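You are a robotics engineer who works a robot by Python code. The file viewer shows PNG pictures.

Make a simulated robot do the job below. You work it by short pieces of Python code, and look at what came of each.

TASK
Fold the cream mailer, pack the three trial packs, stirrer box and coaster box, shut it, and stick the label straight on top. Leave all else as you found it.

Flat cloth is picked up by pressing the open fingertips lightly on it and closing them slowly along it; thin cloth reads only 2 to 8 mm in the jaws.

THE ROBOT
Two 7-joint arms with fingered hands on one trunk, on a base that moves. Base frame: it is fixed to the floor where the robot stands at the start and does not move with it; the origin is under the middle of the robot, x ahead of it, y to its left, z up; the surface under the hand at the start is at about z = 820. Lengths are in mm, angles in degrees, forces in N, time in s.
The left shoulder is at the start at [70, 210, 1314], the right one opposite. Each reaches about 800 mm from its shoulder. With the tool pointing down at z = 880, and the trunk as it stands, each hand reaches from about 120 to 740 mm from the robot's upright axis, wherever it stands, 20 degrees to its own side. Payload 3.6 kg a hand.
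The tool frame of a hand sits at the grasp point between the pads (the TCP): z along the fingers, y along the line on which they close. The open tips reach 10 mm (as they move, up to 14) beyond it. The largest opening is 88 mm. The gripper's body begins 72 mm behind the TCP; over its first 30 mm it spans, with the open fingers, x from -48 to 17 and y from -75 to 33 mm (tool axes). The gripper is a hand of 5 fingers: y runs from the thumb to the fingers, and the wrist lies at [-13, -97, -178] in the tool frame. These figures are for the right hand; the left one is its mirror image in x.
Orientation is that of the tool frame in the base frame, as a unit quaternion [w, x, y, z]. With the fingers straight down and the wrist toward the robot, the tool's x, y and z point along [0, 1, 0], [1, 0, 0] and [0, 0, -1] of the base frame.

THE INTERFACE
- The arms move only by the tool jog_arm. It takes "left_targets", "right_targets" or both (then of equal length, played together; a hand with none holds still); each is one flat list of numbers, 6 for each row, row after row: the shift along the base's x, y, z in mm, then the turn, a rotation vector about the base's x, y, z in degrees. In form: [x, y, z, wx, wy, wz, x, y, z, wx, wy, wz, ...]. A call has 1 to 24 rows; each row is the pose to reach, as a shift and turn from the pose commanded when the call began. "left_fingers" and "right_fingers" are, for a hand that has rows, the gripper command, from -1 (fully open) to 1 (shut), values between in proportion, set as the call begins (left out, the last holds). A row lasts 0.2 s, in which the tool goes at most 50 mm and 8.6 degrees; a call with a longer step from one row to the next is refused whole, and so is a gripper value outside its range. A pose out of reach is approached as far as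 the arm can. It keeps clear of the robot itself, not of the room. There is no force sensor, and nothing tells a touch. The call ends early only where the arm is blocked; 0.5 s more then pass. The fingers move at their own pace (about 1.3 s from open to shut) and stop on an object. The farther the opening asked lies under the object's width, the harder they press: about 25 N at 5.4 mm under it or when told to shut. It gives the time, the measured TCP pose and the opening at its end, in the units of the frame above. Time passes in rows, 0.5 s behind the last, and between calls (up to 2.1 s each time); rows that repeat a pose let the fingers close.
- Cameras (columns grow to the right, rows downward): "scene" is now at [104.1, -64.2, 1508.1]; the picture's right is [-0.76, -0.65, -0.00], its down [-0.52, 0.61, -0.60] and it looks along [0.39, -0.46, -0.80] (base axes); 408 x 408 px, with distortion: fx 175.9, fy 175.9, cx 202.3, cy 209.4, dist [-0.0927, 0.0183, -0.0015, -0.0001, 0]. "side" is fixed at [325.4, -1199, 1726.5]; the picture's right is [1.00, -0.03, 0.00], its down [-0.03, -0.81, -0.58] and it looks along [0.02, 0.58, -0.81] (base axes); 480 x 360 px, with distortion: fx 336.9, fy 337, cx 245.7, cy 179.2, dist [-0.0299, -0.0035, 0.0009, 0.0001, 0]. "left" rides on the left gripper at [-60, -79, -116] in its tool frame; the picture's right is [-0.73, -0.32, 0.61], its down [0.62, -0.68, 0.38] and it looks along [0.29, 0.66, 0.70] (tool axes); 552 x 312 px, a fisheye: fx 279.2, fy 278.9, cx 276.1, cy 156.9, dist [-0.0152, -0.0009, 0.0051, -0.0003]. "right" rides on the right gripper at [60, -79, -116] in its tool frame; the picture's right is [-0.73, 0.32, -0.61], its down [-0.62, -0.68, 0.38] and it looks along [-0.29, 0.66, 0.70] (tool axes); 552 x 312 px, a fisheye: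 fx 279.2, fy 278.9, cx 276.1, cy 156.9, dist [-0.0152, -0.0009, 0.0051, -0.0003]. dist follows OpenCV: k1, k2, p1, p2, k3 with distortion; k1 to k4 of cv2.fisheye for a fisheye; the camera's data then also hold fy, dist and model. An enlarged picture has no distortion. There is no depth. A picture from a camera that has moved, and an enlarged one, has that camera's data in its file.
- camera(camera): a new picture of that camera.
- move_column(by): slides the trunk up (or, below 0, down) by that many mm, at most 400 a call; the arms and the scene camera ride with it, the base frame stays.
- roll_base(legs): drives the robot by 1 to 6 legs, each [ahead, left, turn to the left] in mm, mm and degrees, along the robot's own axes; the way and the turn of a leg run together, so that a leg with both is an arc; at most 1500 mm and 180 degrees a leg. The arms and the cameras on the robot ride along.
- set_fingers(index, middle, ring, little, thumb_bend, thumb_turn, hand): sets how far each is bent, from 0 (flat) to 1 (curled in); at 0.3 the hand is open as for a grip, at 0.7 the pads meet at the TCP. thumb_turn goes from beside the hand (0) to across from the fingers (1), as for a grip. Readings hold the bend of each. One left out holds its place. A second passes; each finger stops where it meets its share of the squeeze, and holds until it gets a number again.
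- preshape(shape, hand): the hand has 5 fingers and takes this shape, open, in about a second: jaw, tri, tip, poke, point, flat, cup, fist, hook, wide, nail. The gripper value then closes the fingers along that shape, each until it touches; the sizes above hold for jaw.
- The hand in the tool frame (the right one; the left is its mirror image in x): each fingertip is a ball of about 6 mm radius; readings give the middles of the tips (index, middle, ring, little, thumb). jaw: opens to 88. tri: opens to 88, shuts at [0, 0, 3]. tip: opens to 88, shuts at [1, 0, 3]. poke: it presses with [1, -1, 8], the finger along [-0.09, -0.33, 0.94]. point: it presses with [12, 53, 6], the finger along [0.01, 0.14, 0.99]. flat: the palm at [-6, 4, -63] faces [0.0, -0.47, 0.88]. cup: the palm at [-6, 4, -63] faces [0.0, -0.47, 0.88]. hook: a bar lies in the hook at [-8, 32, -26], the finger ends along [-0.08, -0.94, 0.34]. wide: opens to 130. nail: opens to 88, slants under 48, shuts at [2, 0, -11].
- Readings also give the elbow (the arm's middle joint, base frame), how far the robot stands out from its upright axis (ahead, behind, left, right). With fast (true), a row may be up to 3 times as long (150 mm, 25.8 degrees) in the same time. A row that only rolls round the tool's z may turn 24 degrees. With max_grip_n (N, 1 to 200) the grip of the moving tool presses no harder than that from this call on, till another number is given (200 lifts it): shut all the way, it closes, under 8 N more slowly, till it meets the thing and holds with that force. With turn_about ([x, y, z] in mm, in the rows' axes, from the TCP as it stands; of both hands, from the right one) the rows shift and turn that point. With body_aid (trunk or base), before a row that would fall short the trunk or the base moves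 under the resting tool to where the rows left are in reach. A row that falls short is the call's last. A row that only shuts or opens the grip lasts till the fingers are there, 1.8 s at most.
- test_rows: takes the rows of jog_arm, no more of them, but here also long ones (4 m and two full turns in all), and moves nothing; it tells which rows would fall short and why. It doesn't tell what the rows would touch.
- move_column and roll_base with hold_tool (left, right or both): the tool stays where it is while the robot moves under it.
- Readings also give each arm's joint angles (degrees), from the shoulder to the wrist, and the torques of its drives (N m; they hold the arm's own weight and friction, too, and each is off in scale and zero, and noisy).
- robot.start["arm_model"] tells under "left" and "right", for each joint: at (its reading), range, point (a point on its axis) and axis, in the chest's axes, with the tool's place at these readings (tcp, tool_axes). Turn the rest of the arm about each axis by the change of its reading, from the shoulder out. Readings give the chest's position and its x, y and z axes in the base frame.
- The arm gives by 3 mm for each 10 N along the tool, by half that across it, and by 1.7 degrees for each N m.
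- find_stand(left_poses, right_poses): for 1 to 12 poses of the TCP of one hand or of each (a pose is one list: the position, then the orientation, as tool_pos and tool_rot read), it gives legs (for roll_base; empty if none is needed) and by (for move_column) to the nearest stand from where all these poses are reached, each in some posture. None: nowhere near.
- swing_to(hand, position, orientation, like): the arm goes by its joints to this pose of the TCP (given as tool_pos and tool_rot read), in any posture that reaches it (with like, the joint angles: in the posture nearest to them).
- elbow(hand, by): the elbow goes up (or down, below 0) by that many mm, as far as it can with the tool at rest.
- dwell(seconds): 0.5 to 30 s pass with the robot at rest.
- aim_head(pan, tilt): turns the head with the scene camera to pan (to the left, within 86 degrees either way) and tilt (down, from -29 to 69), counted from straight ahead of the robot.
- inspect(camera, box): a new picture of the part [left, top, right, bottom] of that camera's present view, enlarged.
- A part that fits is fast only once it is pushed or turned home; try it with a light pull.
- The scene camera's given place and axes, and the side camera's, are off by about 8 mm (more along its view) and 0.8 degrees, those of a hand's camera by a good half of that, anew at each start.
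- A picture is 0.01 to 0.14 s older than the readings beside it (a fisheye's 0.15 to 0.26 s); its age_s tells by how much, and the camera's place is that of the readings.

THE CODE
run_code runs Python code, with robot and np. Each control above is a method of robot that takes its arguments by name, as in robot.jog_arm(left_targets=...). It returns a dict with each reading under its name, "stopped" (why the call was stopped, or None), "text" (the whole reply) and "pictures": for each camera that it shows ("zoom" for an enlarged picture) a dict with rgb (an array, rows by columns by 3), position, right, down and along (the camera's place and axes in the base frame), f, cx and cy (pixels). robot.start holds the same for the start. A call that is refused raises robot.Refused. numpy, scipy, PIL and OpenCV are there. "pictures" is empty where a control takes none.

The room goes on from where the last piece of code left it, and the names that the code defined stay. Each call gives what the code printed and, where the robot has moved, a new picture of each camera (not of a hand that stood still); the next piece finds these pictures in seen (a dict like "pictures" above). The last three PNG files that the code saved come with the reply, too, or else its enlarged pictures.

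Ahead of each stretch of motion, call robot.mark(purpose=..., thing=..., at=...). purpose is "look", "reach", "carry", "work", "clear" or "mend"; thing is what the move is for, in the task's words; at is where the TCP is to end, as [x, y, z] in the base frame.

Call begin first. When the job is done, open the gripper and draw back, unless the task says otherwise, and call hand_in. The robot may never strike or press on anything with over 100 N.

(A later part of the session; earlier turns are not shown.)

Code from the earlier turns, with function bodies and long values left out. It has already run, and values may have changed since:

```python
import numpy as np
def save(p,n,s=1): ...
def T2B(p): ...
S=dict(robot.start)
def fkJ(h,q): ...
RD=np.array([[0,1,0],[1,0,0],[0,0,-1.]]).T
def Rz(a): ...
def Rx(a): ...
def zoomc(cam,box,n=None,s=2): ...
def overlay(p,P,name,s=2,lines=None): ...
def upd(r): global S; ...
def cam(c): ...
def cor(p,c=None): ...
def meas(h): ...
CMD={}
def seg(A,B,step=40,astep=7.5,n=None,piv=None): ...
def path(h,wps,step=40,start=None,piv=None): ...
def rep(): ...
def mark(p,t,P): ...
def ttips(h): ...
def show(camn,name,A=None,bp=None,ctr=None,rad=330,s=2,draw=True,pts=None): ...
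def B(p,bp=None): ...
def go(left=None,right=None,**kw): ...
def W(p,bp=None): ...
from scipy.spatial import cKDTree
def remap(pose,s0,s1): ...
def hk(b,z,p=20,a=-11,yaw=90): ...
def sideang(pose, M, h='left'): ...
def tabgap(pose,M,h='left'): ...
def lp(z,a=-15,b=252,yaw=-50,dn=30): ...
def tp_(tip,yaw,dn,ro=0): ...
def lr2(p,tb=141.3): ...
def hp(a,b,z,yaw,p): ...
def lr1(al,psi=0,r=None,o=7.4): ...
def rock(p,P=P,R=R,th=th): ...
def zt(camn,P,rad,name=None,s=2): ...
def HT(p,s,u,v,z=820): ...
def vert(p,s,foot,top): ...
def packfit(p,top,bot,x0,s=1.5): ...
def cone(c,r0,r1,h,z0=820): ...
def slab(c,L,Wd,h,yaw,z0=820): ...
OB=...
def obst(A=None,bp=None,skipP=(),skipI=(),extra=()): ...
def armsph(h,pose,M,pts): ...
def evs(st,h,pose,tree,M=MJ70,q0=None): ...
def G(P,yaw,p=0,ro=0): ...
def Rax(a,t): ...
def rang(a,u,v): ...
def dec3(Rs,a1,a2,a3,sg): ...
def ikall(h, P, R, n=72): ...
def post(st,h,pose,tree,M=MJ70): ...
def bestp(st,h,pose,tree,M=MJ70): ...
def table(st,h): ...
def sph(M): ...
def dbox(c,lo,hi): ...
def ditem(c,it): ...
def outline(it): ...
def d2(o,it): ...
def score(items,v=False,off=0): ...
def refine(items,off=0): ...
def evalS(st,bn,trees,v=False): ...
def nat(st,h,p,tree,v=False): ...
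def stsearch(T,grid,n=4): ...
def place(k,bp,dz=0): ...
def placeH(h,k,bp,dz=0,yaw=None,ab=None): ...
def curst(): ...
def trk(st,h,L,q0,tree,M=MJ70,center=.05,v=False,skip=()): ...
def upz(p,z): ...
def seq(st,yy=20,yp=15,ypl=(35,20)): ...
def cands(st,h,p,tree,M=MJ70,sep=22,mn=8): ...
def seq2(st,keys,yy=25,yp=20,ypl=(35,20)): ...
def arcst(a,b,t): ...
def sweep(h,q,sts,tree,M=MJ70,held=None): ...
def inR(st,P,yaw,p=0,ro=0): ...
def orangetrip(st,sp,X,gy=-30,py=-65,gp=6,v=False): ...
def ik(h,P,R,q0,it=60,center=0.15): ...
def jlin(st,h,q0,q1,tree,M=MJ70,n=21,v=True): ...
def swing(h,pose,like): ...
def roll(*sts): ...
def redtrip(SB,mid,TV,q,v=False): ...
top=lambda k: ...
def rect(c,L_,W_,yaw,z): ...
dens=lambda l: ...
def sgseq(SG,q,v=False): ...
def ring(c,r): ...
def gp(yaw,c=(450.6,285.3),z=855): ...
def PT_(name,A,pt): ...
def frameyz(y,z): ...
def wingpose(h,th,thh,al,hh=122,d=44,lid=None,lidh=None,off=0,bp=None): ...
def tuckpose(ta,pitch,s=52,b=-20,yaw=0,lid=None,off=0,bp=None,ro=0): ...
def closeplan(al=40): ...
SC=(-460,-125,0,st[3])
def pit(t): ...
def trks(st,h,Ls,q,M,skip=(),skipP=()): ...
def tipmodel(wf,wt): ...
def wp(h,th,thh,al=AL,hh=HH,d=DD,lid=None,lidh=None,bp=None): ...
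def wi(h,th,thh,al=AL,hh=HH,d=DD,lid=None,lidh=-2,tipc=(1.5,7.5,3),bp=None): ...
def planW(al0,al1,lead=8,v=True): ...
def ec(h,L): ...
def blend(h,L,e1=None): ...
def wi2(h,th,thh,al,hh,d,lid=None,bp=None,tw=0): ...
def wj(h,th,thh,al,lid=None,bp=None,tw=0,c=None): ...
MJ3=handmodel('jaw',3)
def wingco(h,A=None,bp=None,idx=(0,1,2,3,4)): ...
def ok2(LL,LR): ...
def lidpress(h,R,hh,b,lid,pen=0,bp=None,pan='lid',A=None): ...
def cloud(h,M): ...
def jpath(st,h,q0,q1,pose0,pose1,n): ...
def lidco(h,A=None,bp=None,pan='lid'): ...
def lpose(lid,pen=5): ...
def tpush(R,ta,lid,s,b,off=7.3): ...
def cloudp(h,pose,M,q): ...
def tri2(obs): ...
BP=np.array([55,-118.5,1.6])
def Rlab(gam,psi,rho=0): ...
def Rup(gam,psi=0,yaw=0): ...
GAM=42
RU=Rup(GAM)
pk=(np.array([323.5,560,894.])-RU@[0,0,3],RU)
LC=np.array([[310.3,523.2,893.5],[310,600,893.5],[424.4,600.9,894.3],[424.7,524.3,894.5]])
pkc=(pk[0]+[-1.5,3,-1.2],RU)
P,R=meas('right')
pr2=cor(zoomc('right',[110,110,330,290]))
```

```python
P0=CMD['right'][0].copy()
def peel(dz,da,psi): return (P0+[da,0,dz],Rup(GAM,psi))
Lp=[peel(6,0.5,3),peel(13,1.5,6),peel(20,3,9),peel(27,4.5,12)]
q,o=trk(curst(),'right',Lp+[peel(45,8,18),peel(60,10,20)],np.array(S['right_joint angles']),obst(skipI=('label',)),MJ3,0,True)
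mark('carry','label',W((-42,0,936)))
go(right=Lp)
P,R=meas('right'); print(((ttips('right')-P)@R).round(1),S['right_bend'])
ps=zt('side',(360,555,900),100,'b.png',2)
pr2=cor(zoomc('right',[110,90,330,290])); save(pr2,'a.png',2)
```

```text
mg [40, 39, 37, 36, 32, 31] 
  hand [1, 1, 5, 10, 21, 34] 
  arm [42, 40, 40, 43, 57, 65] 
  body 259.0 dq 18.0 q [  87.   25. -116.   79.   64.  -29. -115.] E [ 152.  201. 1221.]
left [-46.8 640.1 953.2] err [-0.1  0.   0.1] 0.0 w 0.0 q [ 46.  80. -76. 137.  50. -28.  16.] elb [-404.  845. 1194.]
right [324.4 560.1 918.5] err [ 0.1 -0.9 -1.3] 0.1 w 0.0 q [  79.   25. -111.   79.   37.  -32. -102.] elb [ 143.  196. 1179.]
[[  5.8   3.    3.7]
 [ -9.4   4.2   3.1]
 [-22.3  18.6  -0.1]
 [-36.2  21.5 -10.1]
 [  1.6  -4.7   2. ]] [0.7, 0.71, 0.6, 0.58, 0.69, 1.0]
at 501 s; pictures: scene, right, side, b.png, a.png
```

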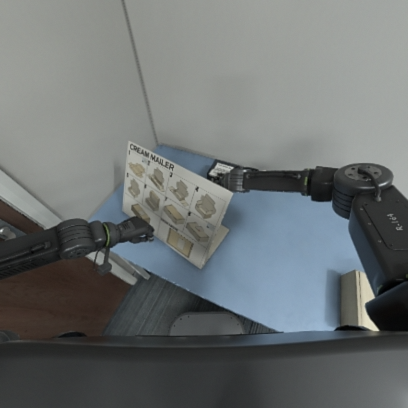

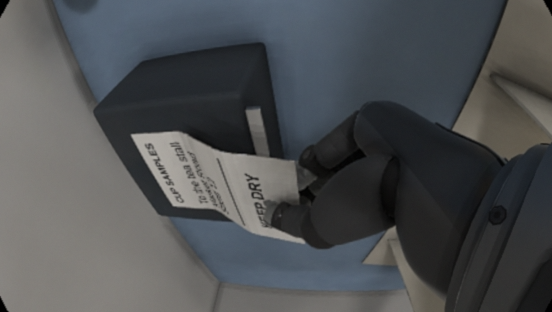

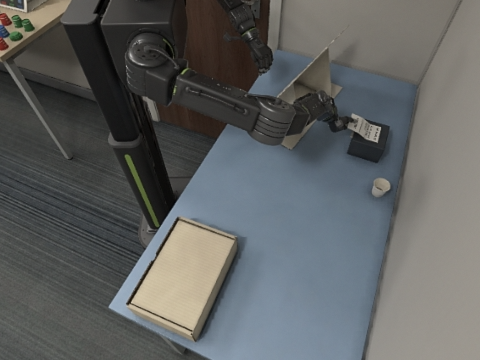

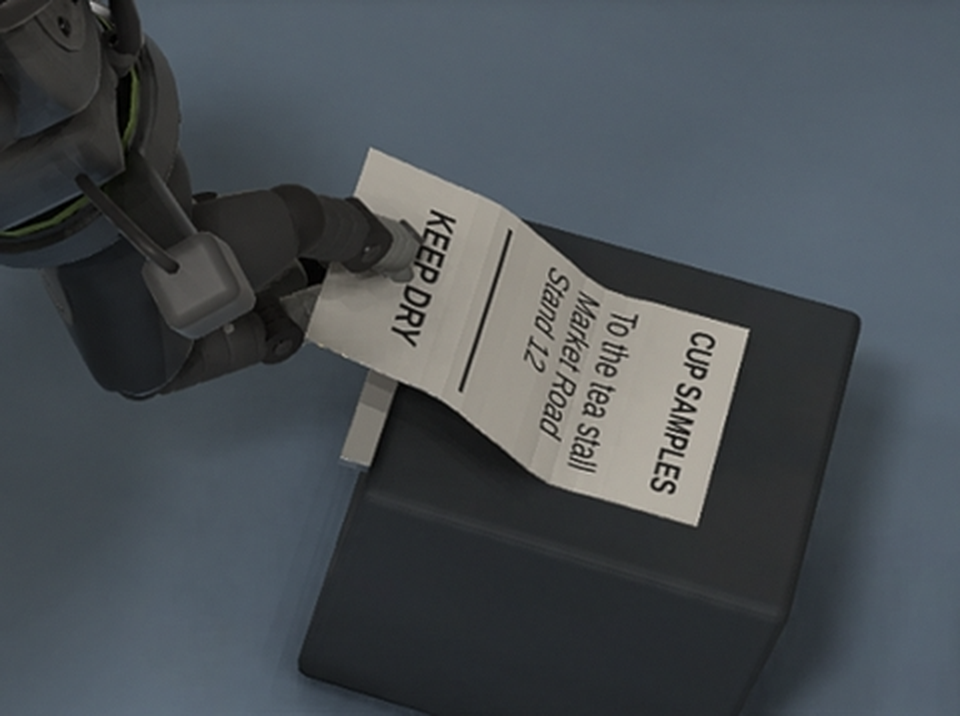

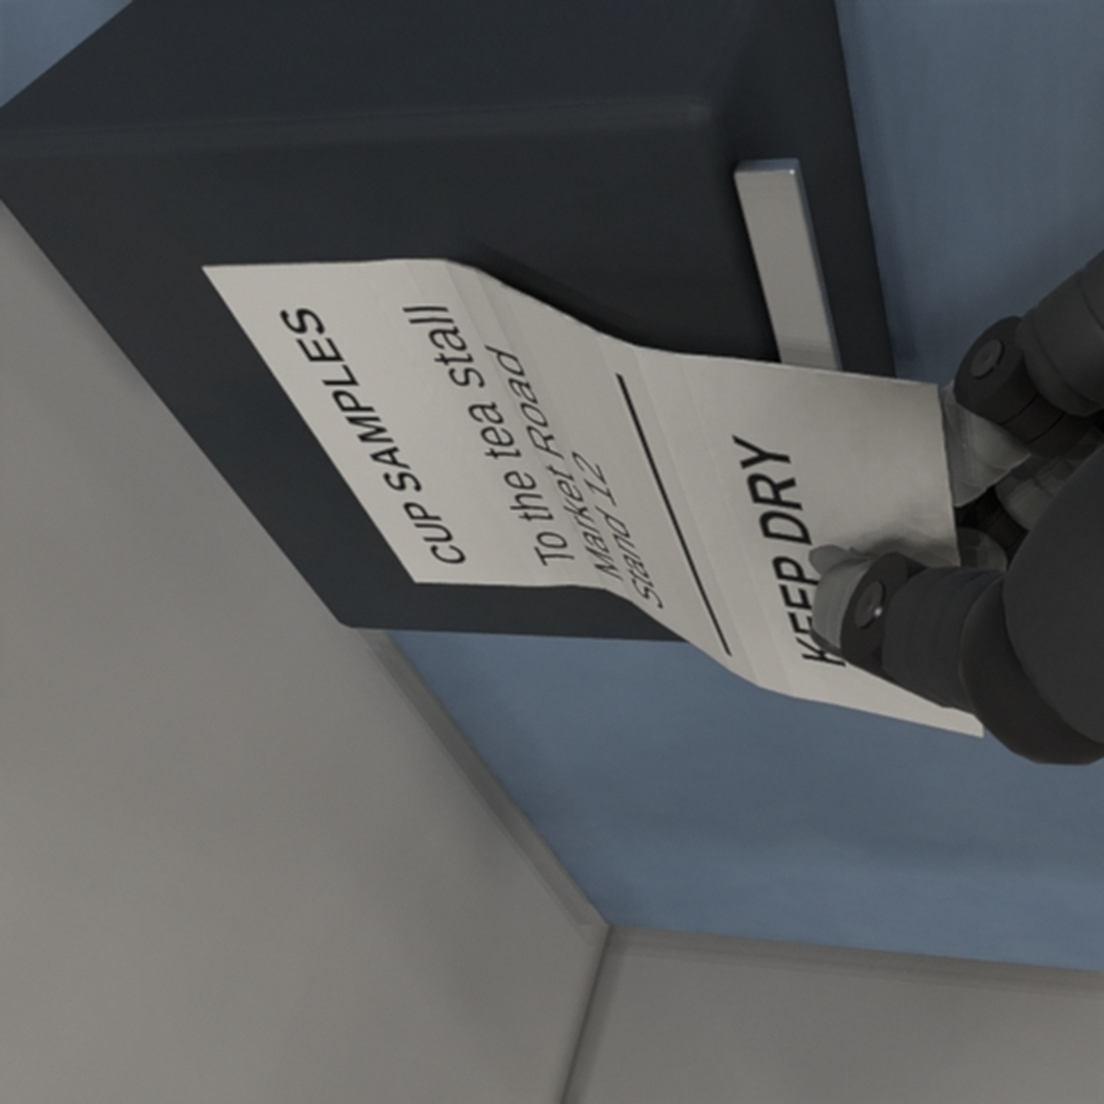

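```python
Lp=[peel(35,6.5,14),peel(44,9,16),peel(53,12,18),peel(62,15,20),peel(72,17,20)]
q,o=trk(curst(),'right',Lp,np.array(S['right_joint angles']),obst(skipI=('label',)),MJ3,0); print(o.min(0).round())
go(right=Lp)
P,R=meas('right'); print(((ttips('right')-P)@R).round(1),S['right_bend'])
ps=zt('side',(370,555,925),110,'b.png',2)
pr2=cor(zoomc('right',[110,70,330,290])); save(pr2,'a.png',2)
```

```text
[ 32.  13.  47. 272.   2.]
left [-47.  640.  953.2] err [-0.3 -0.   0.1] 0.0 w 0.0 q [ 46.  80. -76. 137.  50. -27.  16.] elb [-407.  842. 1194.]
right [338.3 560.6 965.6] err [ 1.5 -0.4  0.8] 0.2 w 0.0 q [  90.   25. -116.   78.   68.  -29. -118.] elb [ 154.  198. 1231.]
[[  5.8   3.    3.7]
 [ -9.4   4.2   3.1]
 [-22.3  18.6  -0.1]
 [-36.2  21.5 -10.1]
 [  1.2  -4.4   0.9]] [0.7, 0.71, 0.6, 0.58, 0.72, 1.0]
at 503 s; pictures: scene, right, side, b.png, a.png
```

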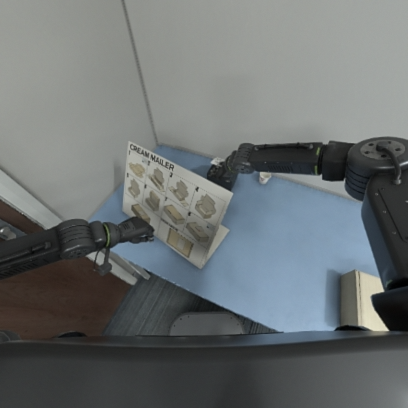

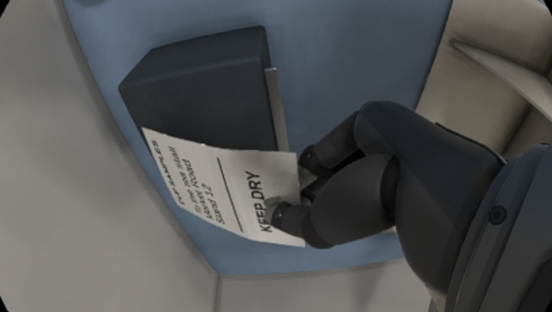

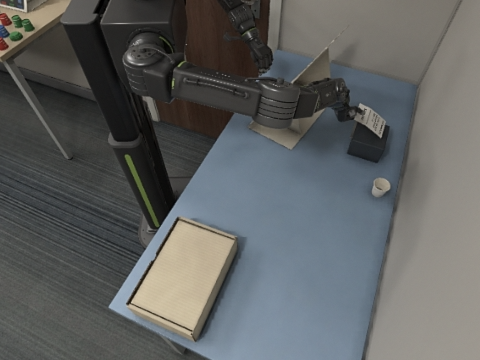

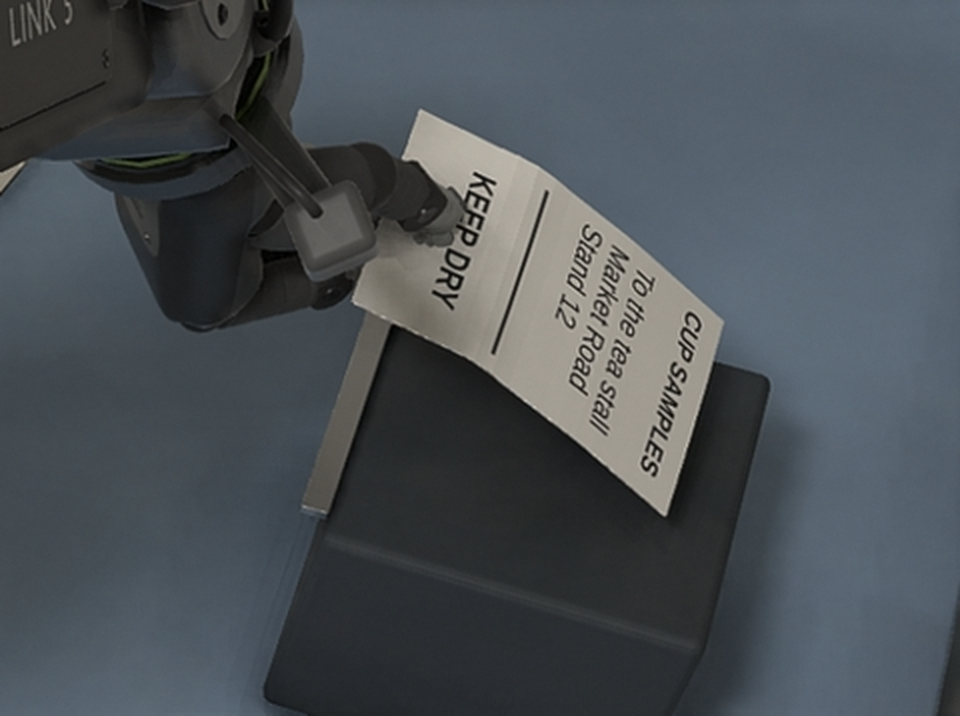

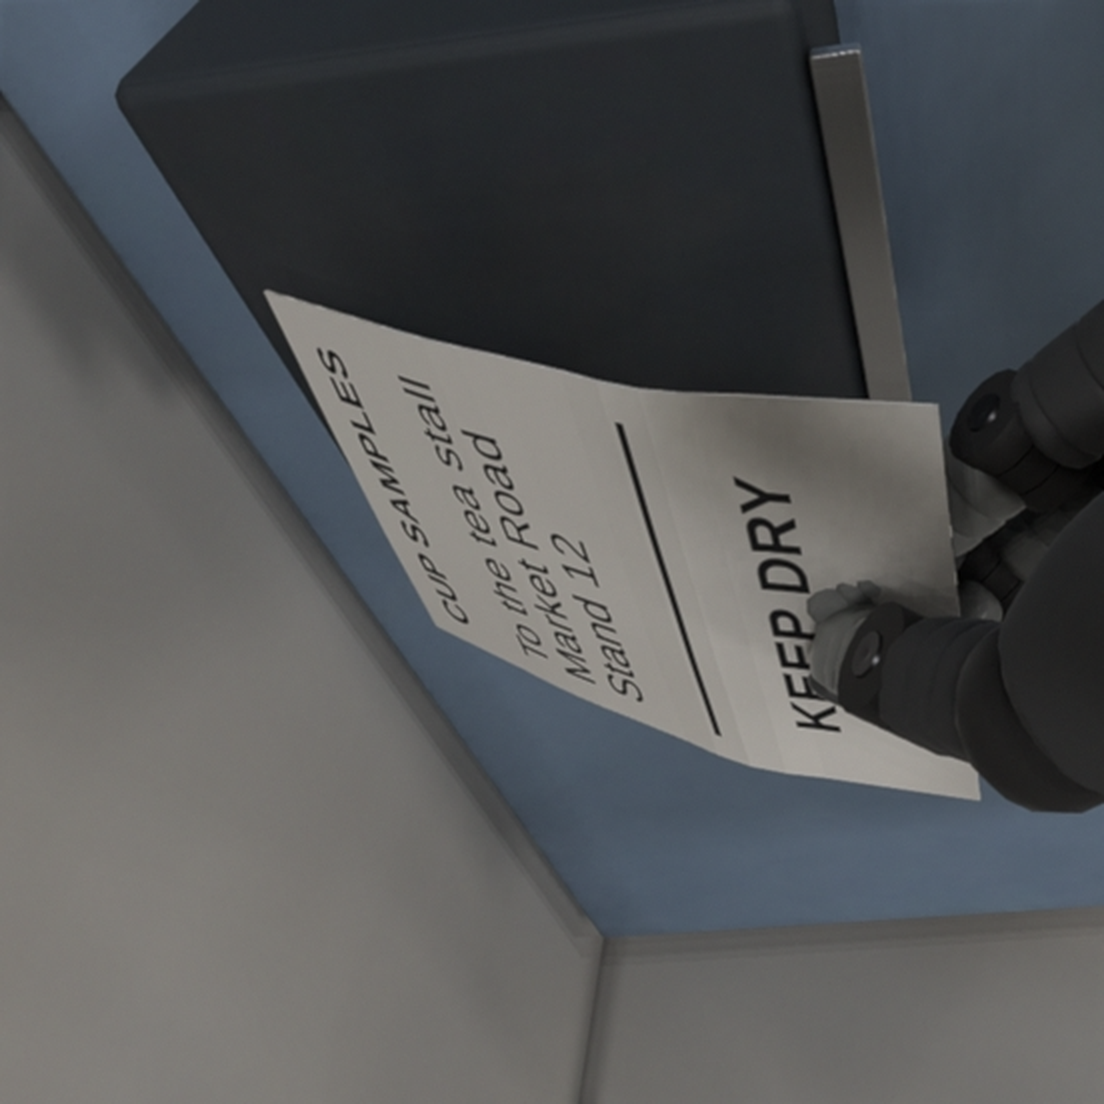

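```python
rep()
print(ttips('right').round(1))
pz=zt('side',(385,561,930),130,'a.png',2)
ps=zt('scene',(385,561,930),130,'b.png',2)
pr=cor(cam('right')); save(pr,'c.png',2)
```

```text
left [-47.  640.  953.2] err [-0.3 -0.   0.1] 0.0 w 0.0 q [ 46.  80. -76. 137.  50. -27.  16.] elb [-407.  842. 1194.]
right [338.3 560.6 965.6] err [ 1.5 -0.4  0.8] 0.2 w 0.0 q [  90.   25. -116.   78.   68.  -29. -118.] elb [ 154.  198. 1231.]
[[343.5 558.8 960.5]
 [333.1 569.7 963. ]
 [317.8 577.1 953.3]
 [301.1 580.7 956.3]
 [341.2 560.4 969.2]]
at 503 s; pictures: a.png, b.png, c.png
```

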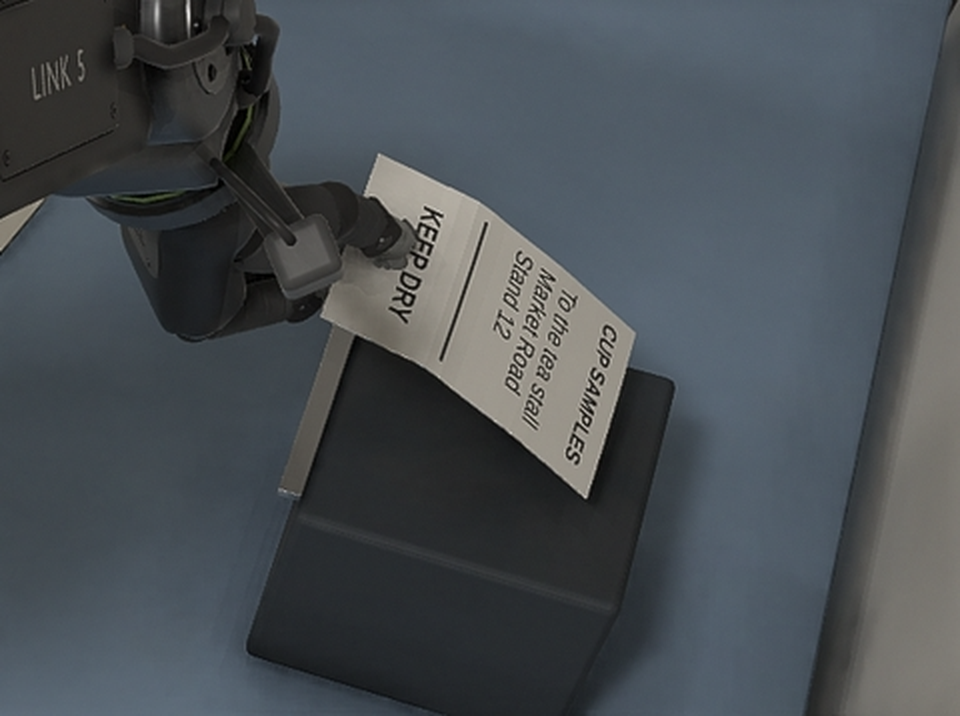

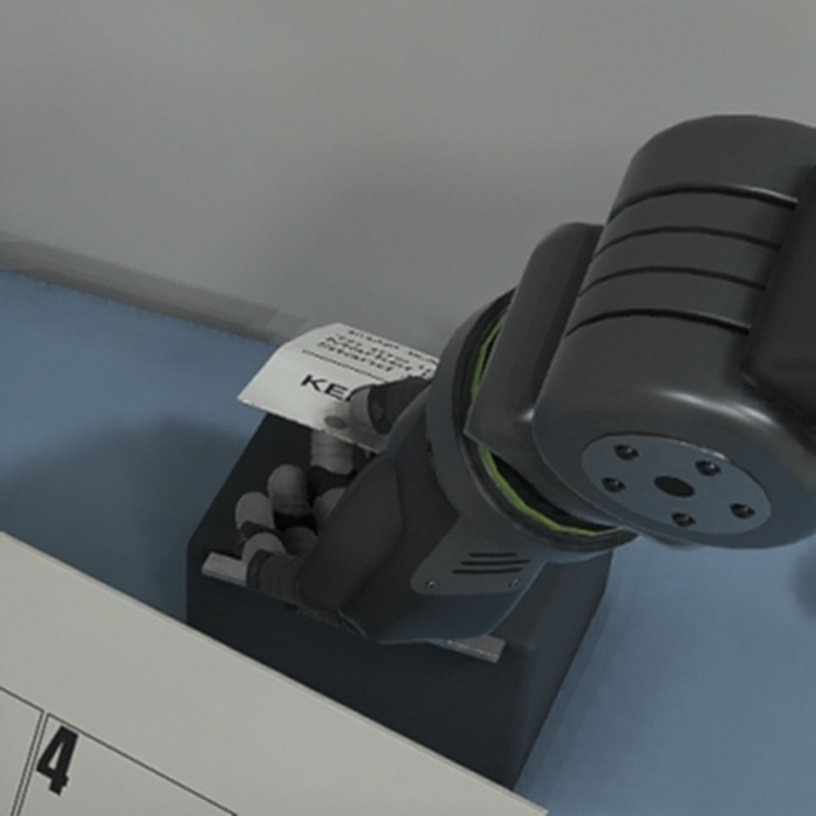

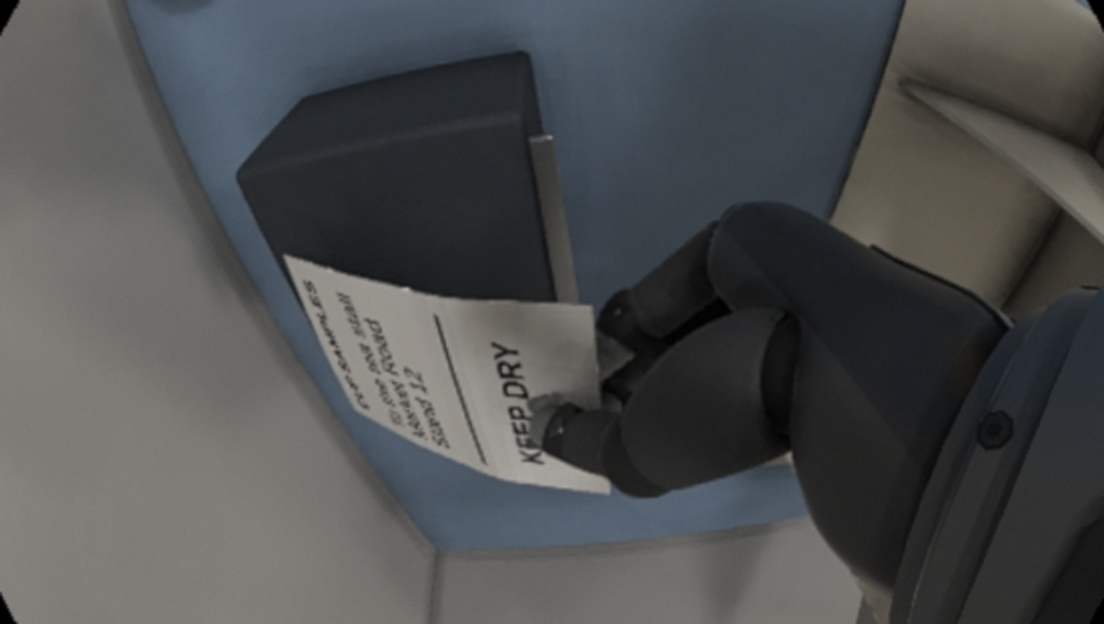

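```python
for n,a,b in [('nearL',(379,153),(609,493)),('nearR',(321,316),(591,305)),('farL',(635,333),(354,410)),('farR',(586,498),(284,254)),('h1R',(430,370),(490,300))]:
    x,e=tri2([(pz,2,*a),(pr,2,*b)]); print(n,x.round(1),round(e,1))
print(list(OB.keys()))
print(SC if 'SC' in globals() else None, curst())
```

```text
nearL [326.5 605.3 967.8] 2.1
nearR [325.9 513.5 972.5] 2.3
farL [429.8 607.6 921.2] 0.3
farR [429.2 530.2 912.9] 0.9
h1R [366.9 576.8 902.1] 4.9
['card', 'cup', 'disp', 'label', 'yellow', 'orange', 'door', 'red', 'green', 'purple']
(-460, -125, 0, np.float64(1246.1)) (np.float64(-307.3), np.float64(329.8), np.float64(25.3), np.float64(1247.6))
at 503 s; pictures: none, as the robot has not moved
```

```python
st0=curst(); SCn=(-458,-128,0,st0[3])
tree=obst(skipI=('label','yellow','orange','door','red','green','purple'))
print({k:(v.min(0).round(),v.max(0).round()) for k,v in OB.items()})
qr=np.array(S['right_joint angles']); ql=np.array(S['left_joint angles'])
for yaw,P in [(20,(275,400,1005)),(26.9,(275,400,1005)),(26.9,(270,420,1005)),(26.9,(250,400,1005)),(26.9,(260,380,1005))]:
    TR=(np.array(P,float),Rup(42,20,yaw))
    L=path('right',[(np.array([333,552,995.]),Rup(42,20,2),25),(TR[0],TR[1],40)])
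    print(yaw,P,'at SC',remap(TR,st0,SCn)[0].round())
    q,o=trk(st0,'right',L,qr,tree,MJ3,0,True)
    Rt=TR[1]; hl=Rt.T@(Rz(yaw)@np.array([50,0,-35.]))
    print(' sweep',sweep('right',q,[st0,SCn],tree,MJ3,np.r_[hl,55]))
print('left',sweep('left',ql,[st0,SCn],tree,MJ3))
```

```text
{'card': (array([-29., 444., 820.]), array([ 242.,  895., 1079.])), 'cup': (array([450., 353., 820.]), array([510., 413., 878.])), 'disp': (array([334., 504., 820.]), array([451., 620., 894.])), 'label': (array([309., 522., 895.]), array([423., 598., 896.])), 'yellow': (array([  -1., -215.,  823.]), array([  56., -158.,  879.])), 'orange': (array([   0., -147.,  823.]), array([ 57., -90., 879.])), 'door': (array([-1100.,   945.,   900.]), array([-100., 1000., 1400.])), 'red': (array([  65., -217.,  823.]), array([ 122., -160.,  838.])), 'green': (array([  74., -136.,  823.]), array([113., -22., 838.])), 'purple': (array([ -0., -84., 823.]), array([ 57., -27., 879.]))}
20 (275, 400, 1005) at SC [  98. -313. 1005.]
  mg [31, 31, 29, 28, 26, 18, 4] 
  hand [59, 74, 78, 90, 107, 120, 135] 
  arm [79, 86, 91, 105, 125, 150, 176] 
  body 279.0 dq 13.0 q [ 101.   60. -123.  108.   94.  -26. -168.] E [ 113.   19. 1266.]
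 sweep [22]
26.9 (275, 400, 1005) at SC [  98. -313. 1005.]
  mg [31, 31, 29, 28, 16, 2, -16] 
  hand [59, 74, 78, 90, 107, 127, 142] 
  arm [79, 86, 95, 112, 135, 161, 173] 
  body 279.0 dq 15.0 q [  93.   61. -113.  108.   90.  -32. -170.] E [ 110.   13. 1246.]
 sweep [22]
26.9 (270, 420, 1005) at SC [ 102. -293. 1005.]
  mg [31, 31, 29, 26, 8, -11] 
  hand [59, 74, 80, 95, 113, 127] 
  arm [79, 86, 95, 115, 141, 160] 
  body 279.0 dq 18.0 q [  89.   59. -108.  107.   90.  -33. -170.] E [ 116.   25. 1237.]
 sweep [19]
26.9 (250, 400, 1005) at SC [  76. -303. 1005.]
  mg [31, 31, 29, 27, 23, 8, -8] 
  hand [59, 74, 80, 93, 103, 112, 122] 
  arm [79, 86, 90, 105, 125, 150, 170] 
  body 279.0 dq 15.0 q [  94.   63. -115.  112.   90.  -31. -170.] E [ 105.    6. 1248.]
 sweep [17]
26.9 (260, 380, 1005) at SC [  76. -325. 1005.]
  mg [31, 31, 29, 27, 18, 2, -16] 
  hand [59, 74, 79, 95, 113, 128, 139] 
  arm [79, 86, 94, 112, 138, 167, 184] 
  body 279.0 dq 16.0 q [  99.   65. -120.  113.   90.  -29. -170.] E [  99.   -3. 1258.]
 sweep [17]
left [47]
at 503 s; pictures: none, as the robot has not moved
```

```python
def sweepd(h,q,a,b,tree,M,held=None):
    p,r,pts,J=fkJ(h,q); cs,rr=armsph(h,(p,r),M,pts)
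    if held is not None: cs=np.vstack([cs,p+r@held[:3]]); rr=np.r_[rr,held[3]]
    o=[]
    for t in np.linspace(0,1,11):
        x,y,hd,zc=arcst(a,b,t); c=(cs+[3,0,0])@Rz(hd).T+[x,y,zc]; d=tree.query(c)[0]-rr; i=d.argmin(); o.append((round(d[i]),int(i-len(c))))
    return o
for yaw,P in [(0,(275,400,1005)),(0,(290,400,1010)),(5,(300,400,1010)),(0,(300,420,1010)),(0,(290,370,1010)),(10,(300,380,1010))]:
    TR=(np.array(P,float),Rup(42,20,yaw))
    L=path('right',[(np.array([333,552,995.]),Rup(42,20,0),25),(TR[0],TR[1],40)])
    print(yaw,P,'at SC',remap(TR,st0,SCn)[0].round())
    q,o=trk(st0,'right',L,qr,tree,MJ3,0,True)
    Rt=TR[1]; hl=Rt.T@(Rz(yaw)@np.array([50,0,-35.]))
    print(' sweep',sweepd('right',q,st0,SCn,tree,MJ3,np.r_[hl,55]))
    T2=remap(TR,st0,SCn); fin=(W((-44,0,965)),Rup(42,20,BP[2]))
    L2=path('right',[fin],start=T2); q2,o=trk(SCn,'right',L2,q,tree,MJ3,0,True)
```

```text
0 (275, 400, 1005) at SC [  98. -313. 1005.]
  mg [31, 31, 30, 30, 29, 28, 26] 
  hand [59, 71, 69, 73, 83, 94, 108] 
  arm [77, 81, 79, 84, 96, 114, 136] 
  body 278.0 dq 8.0 q [  98.   58. -121.  116.   53.  -34. -111.] E [ 118.   29. 1261.]
 sweep [(75, -1), (112, -1), (150, -1), (157, -79), (112, -56), (89, -52), (80, -52), (59, -1), (39, -1), (23, -1), (56, -1)]
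  mg [26, 24, 23, 23, 23, 24] 
  hand [75, 61, 53, 47, 41, 34] 
  arm [207, 194, 183, 174, 167, 161] 
  body 198.0 dq 5.0 q [  88.   36. -117.  120.   41.  -35. -108.] E [-124. -494. 1228.]
0 (290, 400, 1010) at SC [ 112. -320. 1010.]
  mg [31, 31, 30, 29, 28, 26] 
  hand [59, 71, 73, 85, 100, 117] 
  arm [77, 81, 83, 95, 116, 143] 
  body 278.0 dq 9.0 q [ 100.   57. -121.  113.   57.  -33. -115.] E [ 119.   32. 1266.]
 sweep [(77, -1), (104, -1), (143, -1), (164, -79), (121, -56), (100, -44), (90, -52), (74, -1), (52, -1), (34, -1), (65, -1)]
  mg [26, 26, 25, 24, 24, 24] 
  hand [81, 65, 55, 49, 42, 34] 
  arm [212, 197, 185, 175, 167, 161] 
  body 198.0 dq 5.0 q [  88.   36. -117.  120.   41.  -35. -108.] E [-124. -495. 1227.]
5 (300, 400, 1010) at SC [ 121. -324. 1010.]
  mg [31, 31, 30, 28, 26, 24] 
  hand [59, 71, 77, 94, 113, 131] 
  arm [77, 81, 88, 104, 129, 158] 
  body 278.0 dq 8.0 q [ 101.   57. -123.  109.   68.  -28. -130.] E [ 119.   32. 1271.]
 sweep [(73, -1), (95, -1), (135, -1), (167, -79), (126, -79), (103, -28), (95, -36), (83, -1), (60, -1), (40, -1), (66, -1)]
  mg [25, 26, 26, 25, 24, 24] 
  hand [83, 67, 55, 49, 42, 34] 
  arm [217, 200, 186, 174, 167, 161] 
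  body 198.0 dq 6.0 q [  87.   37. -115.  120.   42.  -36. -110.] E [-126. -497. 1221.]
0 (300, 420, 1010) at SC [ 130. -306. 1010.]
  mg [31, 31, 30, 29, 28, 27] 
  hand [59, 71, 73, 82, 97, 112] 
  arm [77, 81, 83, 93, 109, 131] 
  body 278.0 dq 8.0 q [  99.   53. -120.  109.   59.  -33. -115.] E [ 129.   52. 1266.]
 sweep [(62, -1), (91, -1), (125, -1), (180, -1), (135, -56), (110, -45), (98, -36), (86, -52), (64, -1), (41, -1), (57, -1)]
  mg [27, 28, 27, 25, 24, 24] 
  hand [77, 63, 56, 49, 42, 34] 
  arm [208, 194, 182, 173, 166, 161] 
  body 198.0 dq 4.0 q [  88.   36. -117.  120.   41.  -35. -108.] E [-124. -495. 1226.]
0 (290, 370, 1010) at SC [  99. -347. 1010.]
  mg [31, 31, 30, 29, 28, 26, 24] 
  hand [59, 71, 73, 85, 102, 120, 138] 
  arm [77, 81, 84, 95, 115, 140, 169] 
  body 278.0 dq 8.0 q [ 101.   63. -123.  115.   59.  -32. -121.] E [ 105.    6. 1266.]
 sweep [(92, -1), (116, -1), (164, -1), (145, -56), (112, -55), (96, -28), (87, -52), (66, -1), (44, -1), (41, -1), (86, -1)]
  mg [25, 25, 23, 23, 23, 23, 24] 
  hand [93, 75, 60, 52, 47, 41, 34] 
  arm [225, 209, 195, 183, 174, 167, 161] 
  body 198.0 dq 5.0 q [  88.   36. -117.  120.   41.  -35. -108.] E [-124. -495. 1226.]
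10 (300, 380, 1010) at SC [ 113. -342. 1010.]
  mg [31, 31, 30, 28, 26, 24, 21] 
  hand [59, 71, 79, 92, 111, 132, 151] 
  arm [77, 81, 89, 105, 128, 156, 186] 
  body 278.0 dq 11.0 q [ 103.   61. -126.  108.   82.  -26. -149.] E [ 109.   14. 1272.]
 sweep [(85, -1), (101, -1), (145, -1), (155, -79), (122, -74), (100, -28), (93, -36), (78, -1), (55, -1), (41, -1), (76, -1)]
  mg [21, 23, 25, 25, 24, 24, 24] 
  hand [95, 76, 61, 52, 47, 41, 34] 
  arm [231, 213, 197, 183, 173, 166, 161] 
  body 198.0 dq 8.0 q [  86.   37. -114.  120.   42.  -37. -111.] E [-127. -499. 1217.]
at 503 s; pictures: none, as the robot has not moved
```

```python
mark('carry','label',W((-44,0,975)))
TR=(np.array([298,402,1015.]),Rup(42,20,0))
L=path('right',[(np.array([334,556,985.]),Rup(42,20,0),21),(np.array([326,525,1005.]),Rup(42,20,0),38),(TR[0]+[4,20,0],TR[1],38),(TR[0],TR[1],25)])
q,o=trk(st0,'right',L,qr,tree,MJ3,0,True)
r=go(right=L)
pz=zt('side',(345,402,980),130,'a.png',2)
```

```text
mg [31, 31, 30, 28, 27, 26] 
  hand [64, 75, 84, 98, 112, 121] 
  arm [78, 85, 94, 110, 132, 146] 
  body 279.0 dq 9.0 q [ 100.   56. -121.  111.   60.  -33. -118.] E [ 121.   35. 1269.]
left [-46.5 639.6 953.1] err [ 0.2 -0.5  0. ] 0.0 w 0.0 q [ 46.  80. -77. 137.  50. -27.  16.] elb [-404.  843. 1197.]
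right [ 296.9  399.4 1015.3] err [-1.1 -2.6  0.3] 0.1 w 0.0 q [ 101.   57. -121.  112.   60.  -33. -118.] elb [ 116.   31. 1267.]
at 505 s; pictures: scene, right, side, a.png
```

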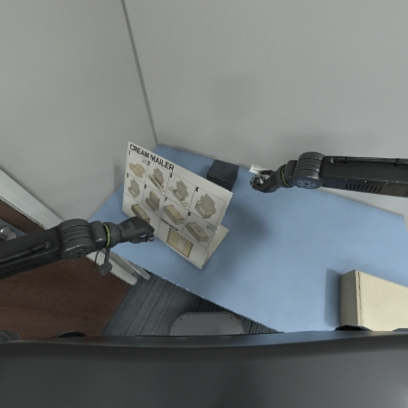

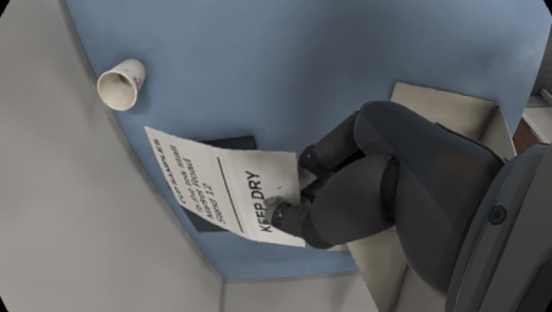

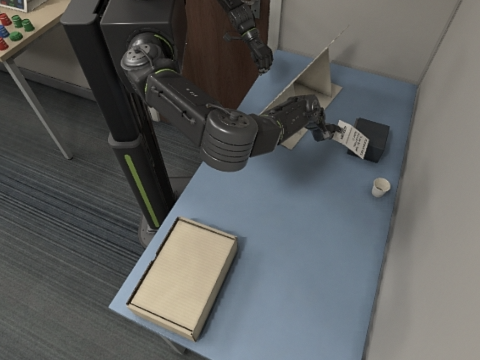

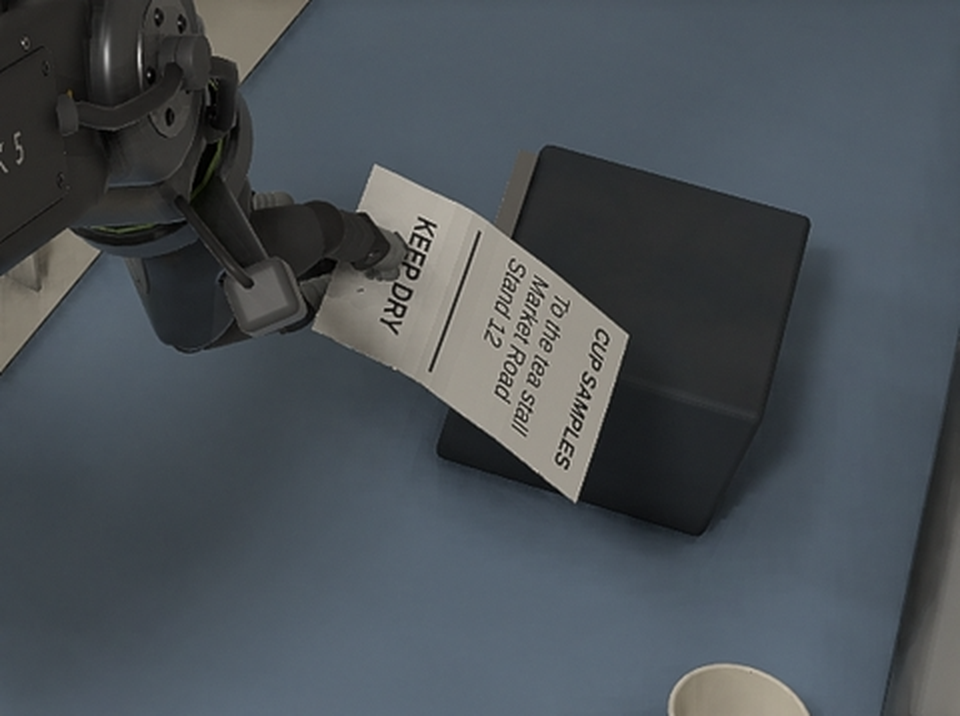

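```python
pb=show('side','a.png',rad=175,draw=False)
pb2=show('side','b.png',rad=175,draw=True)
pc=zoomc('scene',[118,135,238,275]); save(pc,'c.png',2.5)
```

```text
at 505 s; pictures: a.png, b.png, c.png
```

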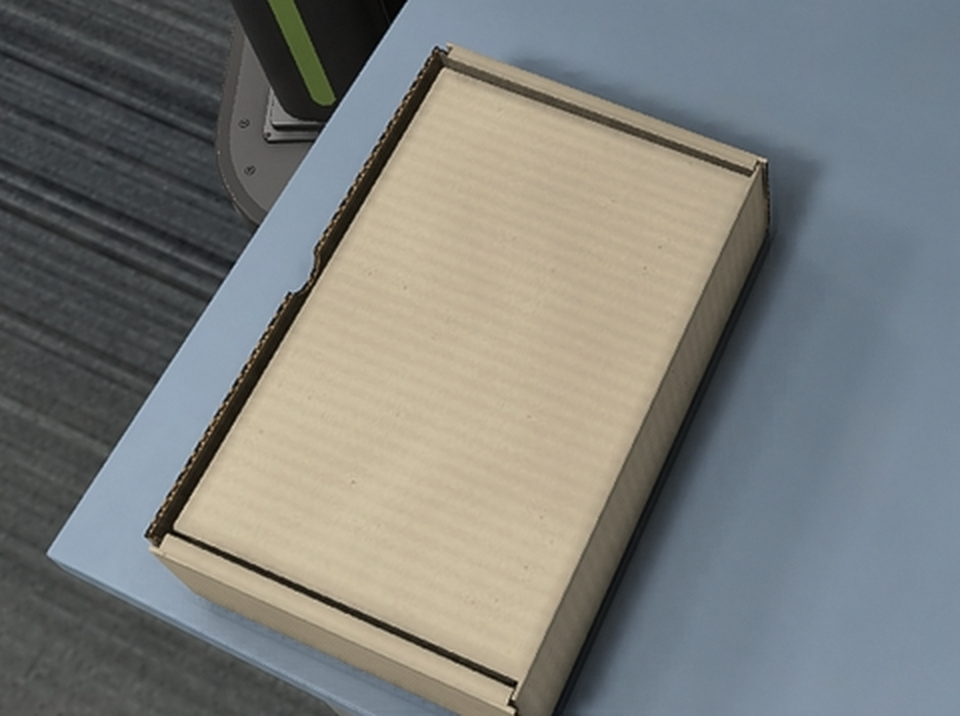

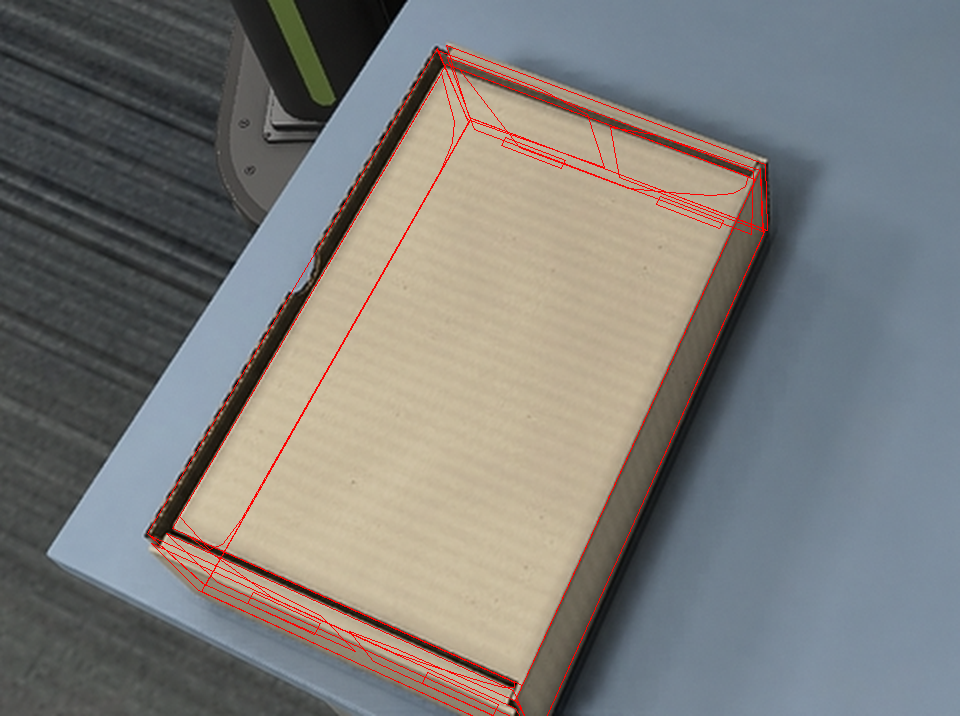

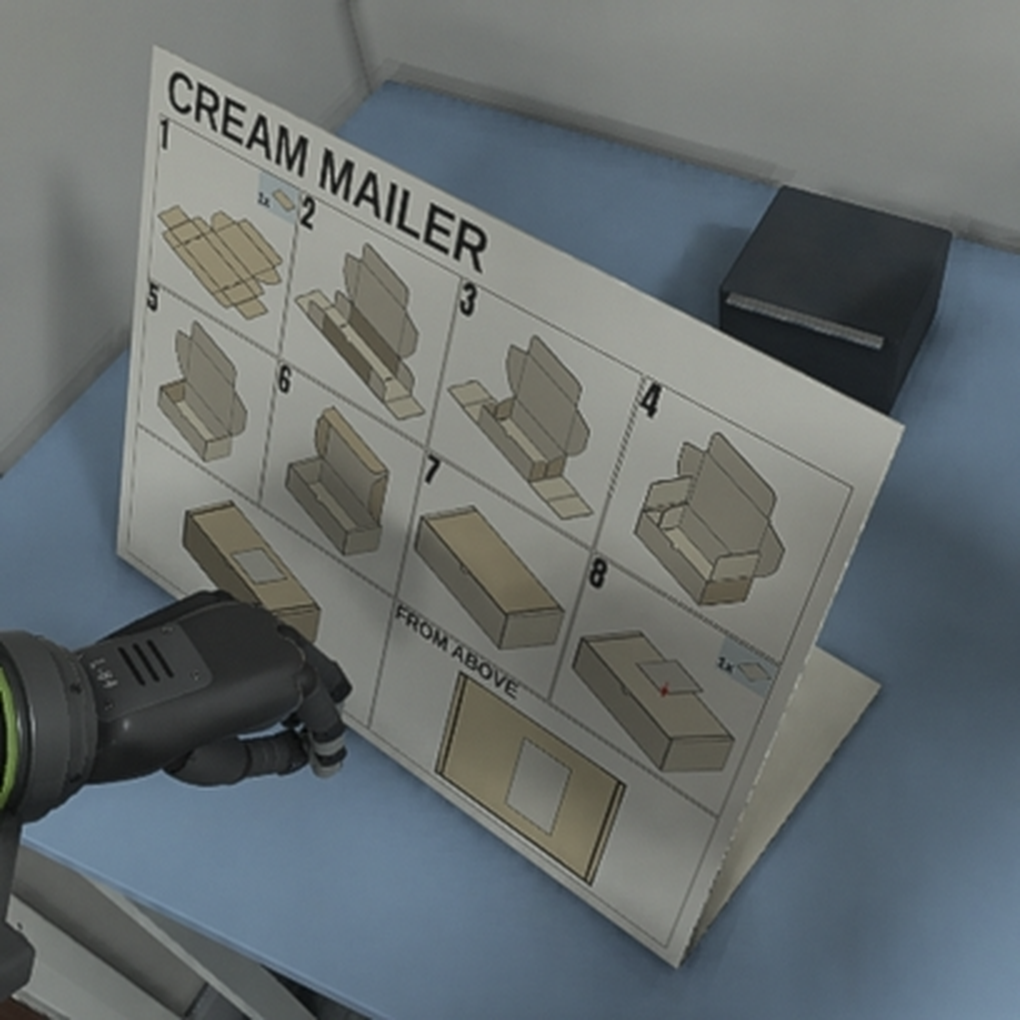

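```python
qr=np.array(S['right_joint angles']); ql=np.array(S['left_joint angles']); st0=curst(); SCn=(-458,-128,0,st0[3])
hl=CMD['right'][1].T@np.array([50,0,-35.])
a=sweep('right',qr,[st0,SCn],tree,MJ3,np.r_[hl,55]); b=sweep('left',ql,[st0,SCn],tree,MJ3); print(a,b)
assert min(a+b)>30
r=roll(SCn[:3])
```

```text
[46] [46]
stand [-452.3 -133.8   -0.5 1245.8] took 3.3
left [-82.   31.8 953.4] err [0. 0. 0.] 0.0 w 0.0 q [ 46.  80. -77. 137.  50. -27.  16.] elb [-312.  372. 1195.]
right [ 122.4 -335.5 1015.3] err [0. 0. 0.] 0.0 w 0.0 q [ 101.   57. -121.  112.   60.  -33. -118.] elb [-196. -588. 1269.]
at 508 s; pictures: scene, right, left, side
```

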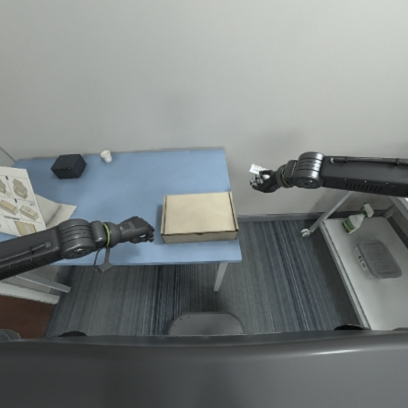

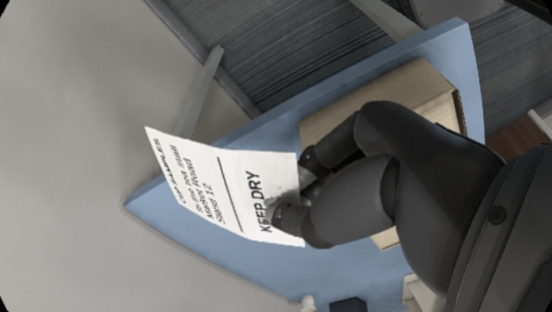

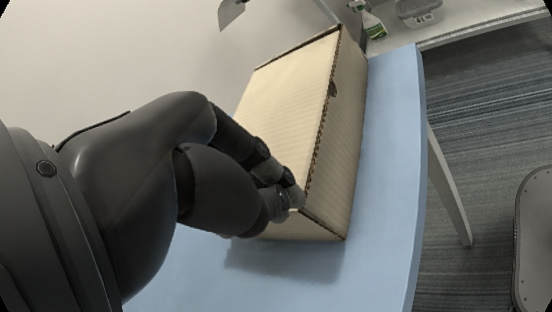

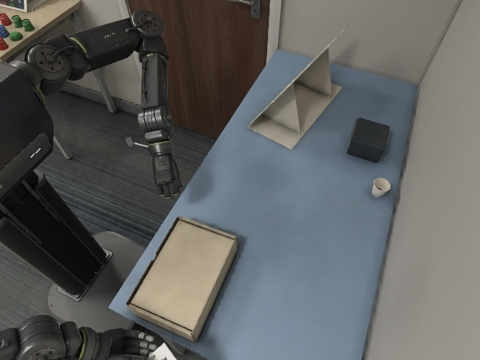

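```python
ps=show('scene','a.png',rad=175,draw=True)
ps0=show('scene','b.png',rad=175,draw=False)
st=curst()
RL=Rz(-72)@Rx(-4)@RD
hovR=(W((-44,0,975)),Rup(42,20,BP[2]))
LR=path('right',[(hovR[0]+[12,-35,12],Rup(42,20,BP[2]-4),40),(hovR[0],hovR[1],22)])
qR,o=trk(st,'right',LR,S['right_joint angles'],tree,MJ3,0,True)
hovL=(W((40,105,950)),RL)
LL=path('left',[hovL],30)
qL,o=trk(st,'left',LL,S['left_joint angles'],tree,MJ3,0,True)
for z,aa in [(975,-44),(936,-44),(930,-44)]:
    pR=(W((aa,0,z)),Rup(42,20,BP[2])); cl=cKDTree(cloudp('right',pR,MJ3,qR))
    for hh in (45,30,60):
        pL=lidpress('left',RL,hh,0,90.5,0); d=cl.query(cloudp('left',pL,MJ3,qL))[0].min()
        print(z,hh,B(pL[0]).round(),round(d))
```

```text
mg [26, 26, 24, 22, 21, 21, 22, 23] 
  hand [95, 81, 70, 64, 61, 56, 50, 44] 
  arm [226, 213, 202, 194, 187, 182, 177, 171] 
  body 192.0 dq 4.0 q [  89.   35. -116.  121.   42.  -37. -107.] E [-118. -499. 1230.]
  mg [14, 21, 29, 35, 30, 24] 
  hand [45, 43, 41, 41, 41, 40] 
  arm [207, 198, 194, 192, 190, 188] 
  body 233.0 dq 13.0 q [ 67.  42. -77.  85.  98. -57. -37.] E [-148.  261. 1156.]
975 45 [ 19.  -4. 909.] 36
975 30 [ 34.  -4. 909.] 48
975 60 [  4.  -4. 909.] 21
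936 45 [ 19.  -4. 909.] 37
936 30 [ 34.  -4. 909.] 51
936 60 [  4.  -4. 909.] 23
930 45 [ 19.  -4. 909.] 38
930 30 [ 34.  -4. 909.] 52
930 60 [  4.  -4. 909.] 25
at 508 s; pictures: a.png, b.png
```

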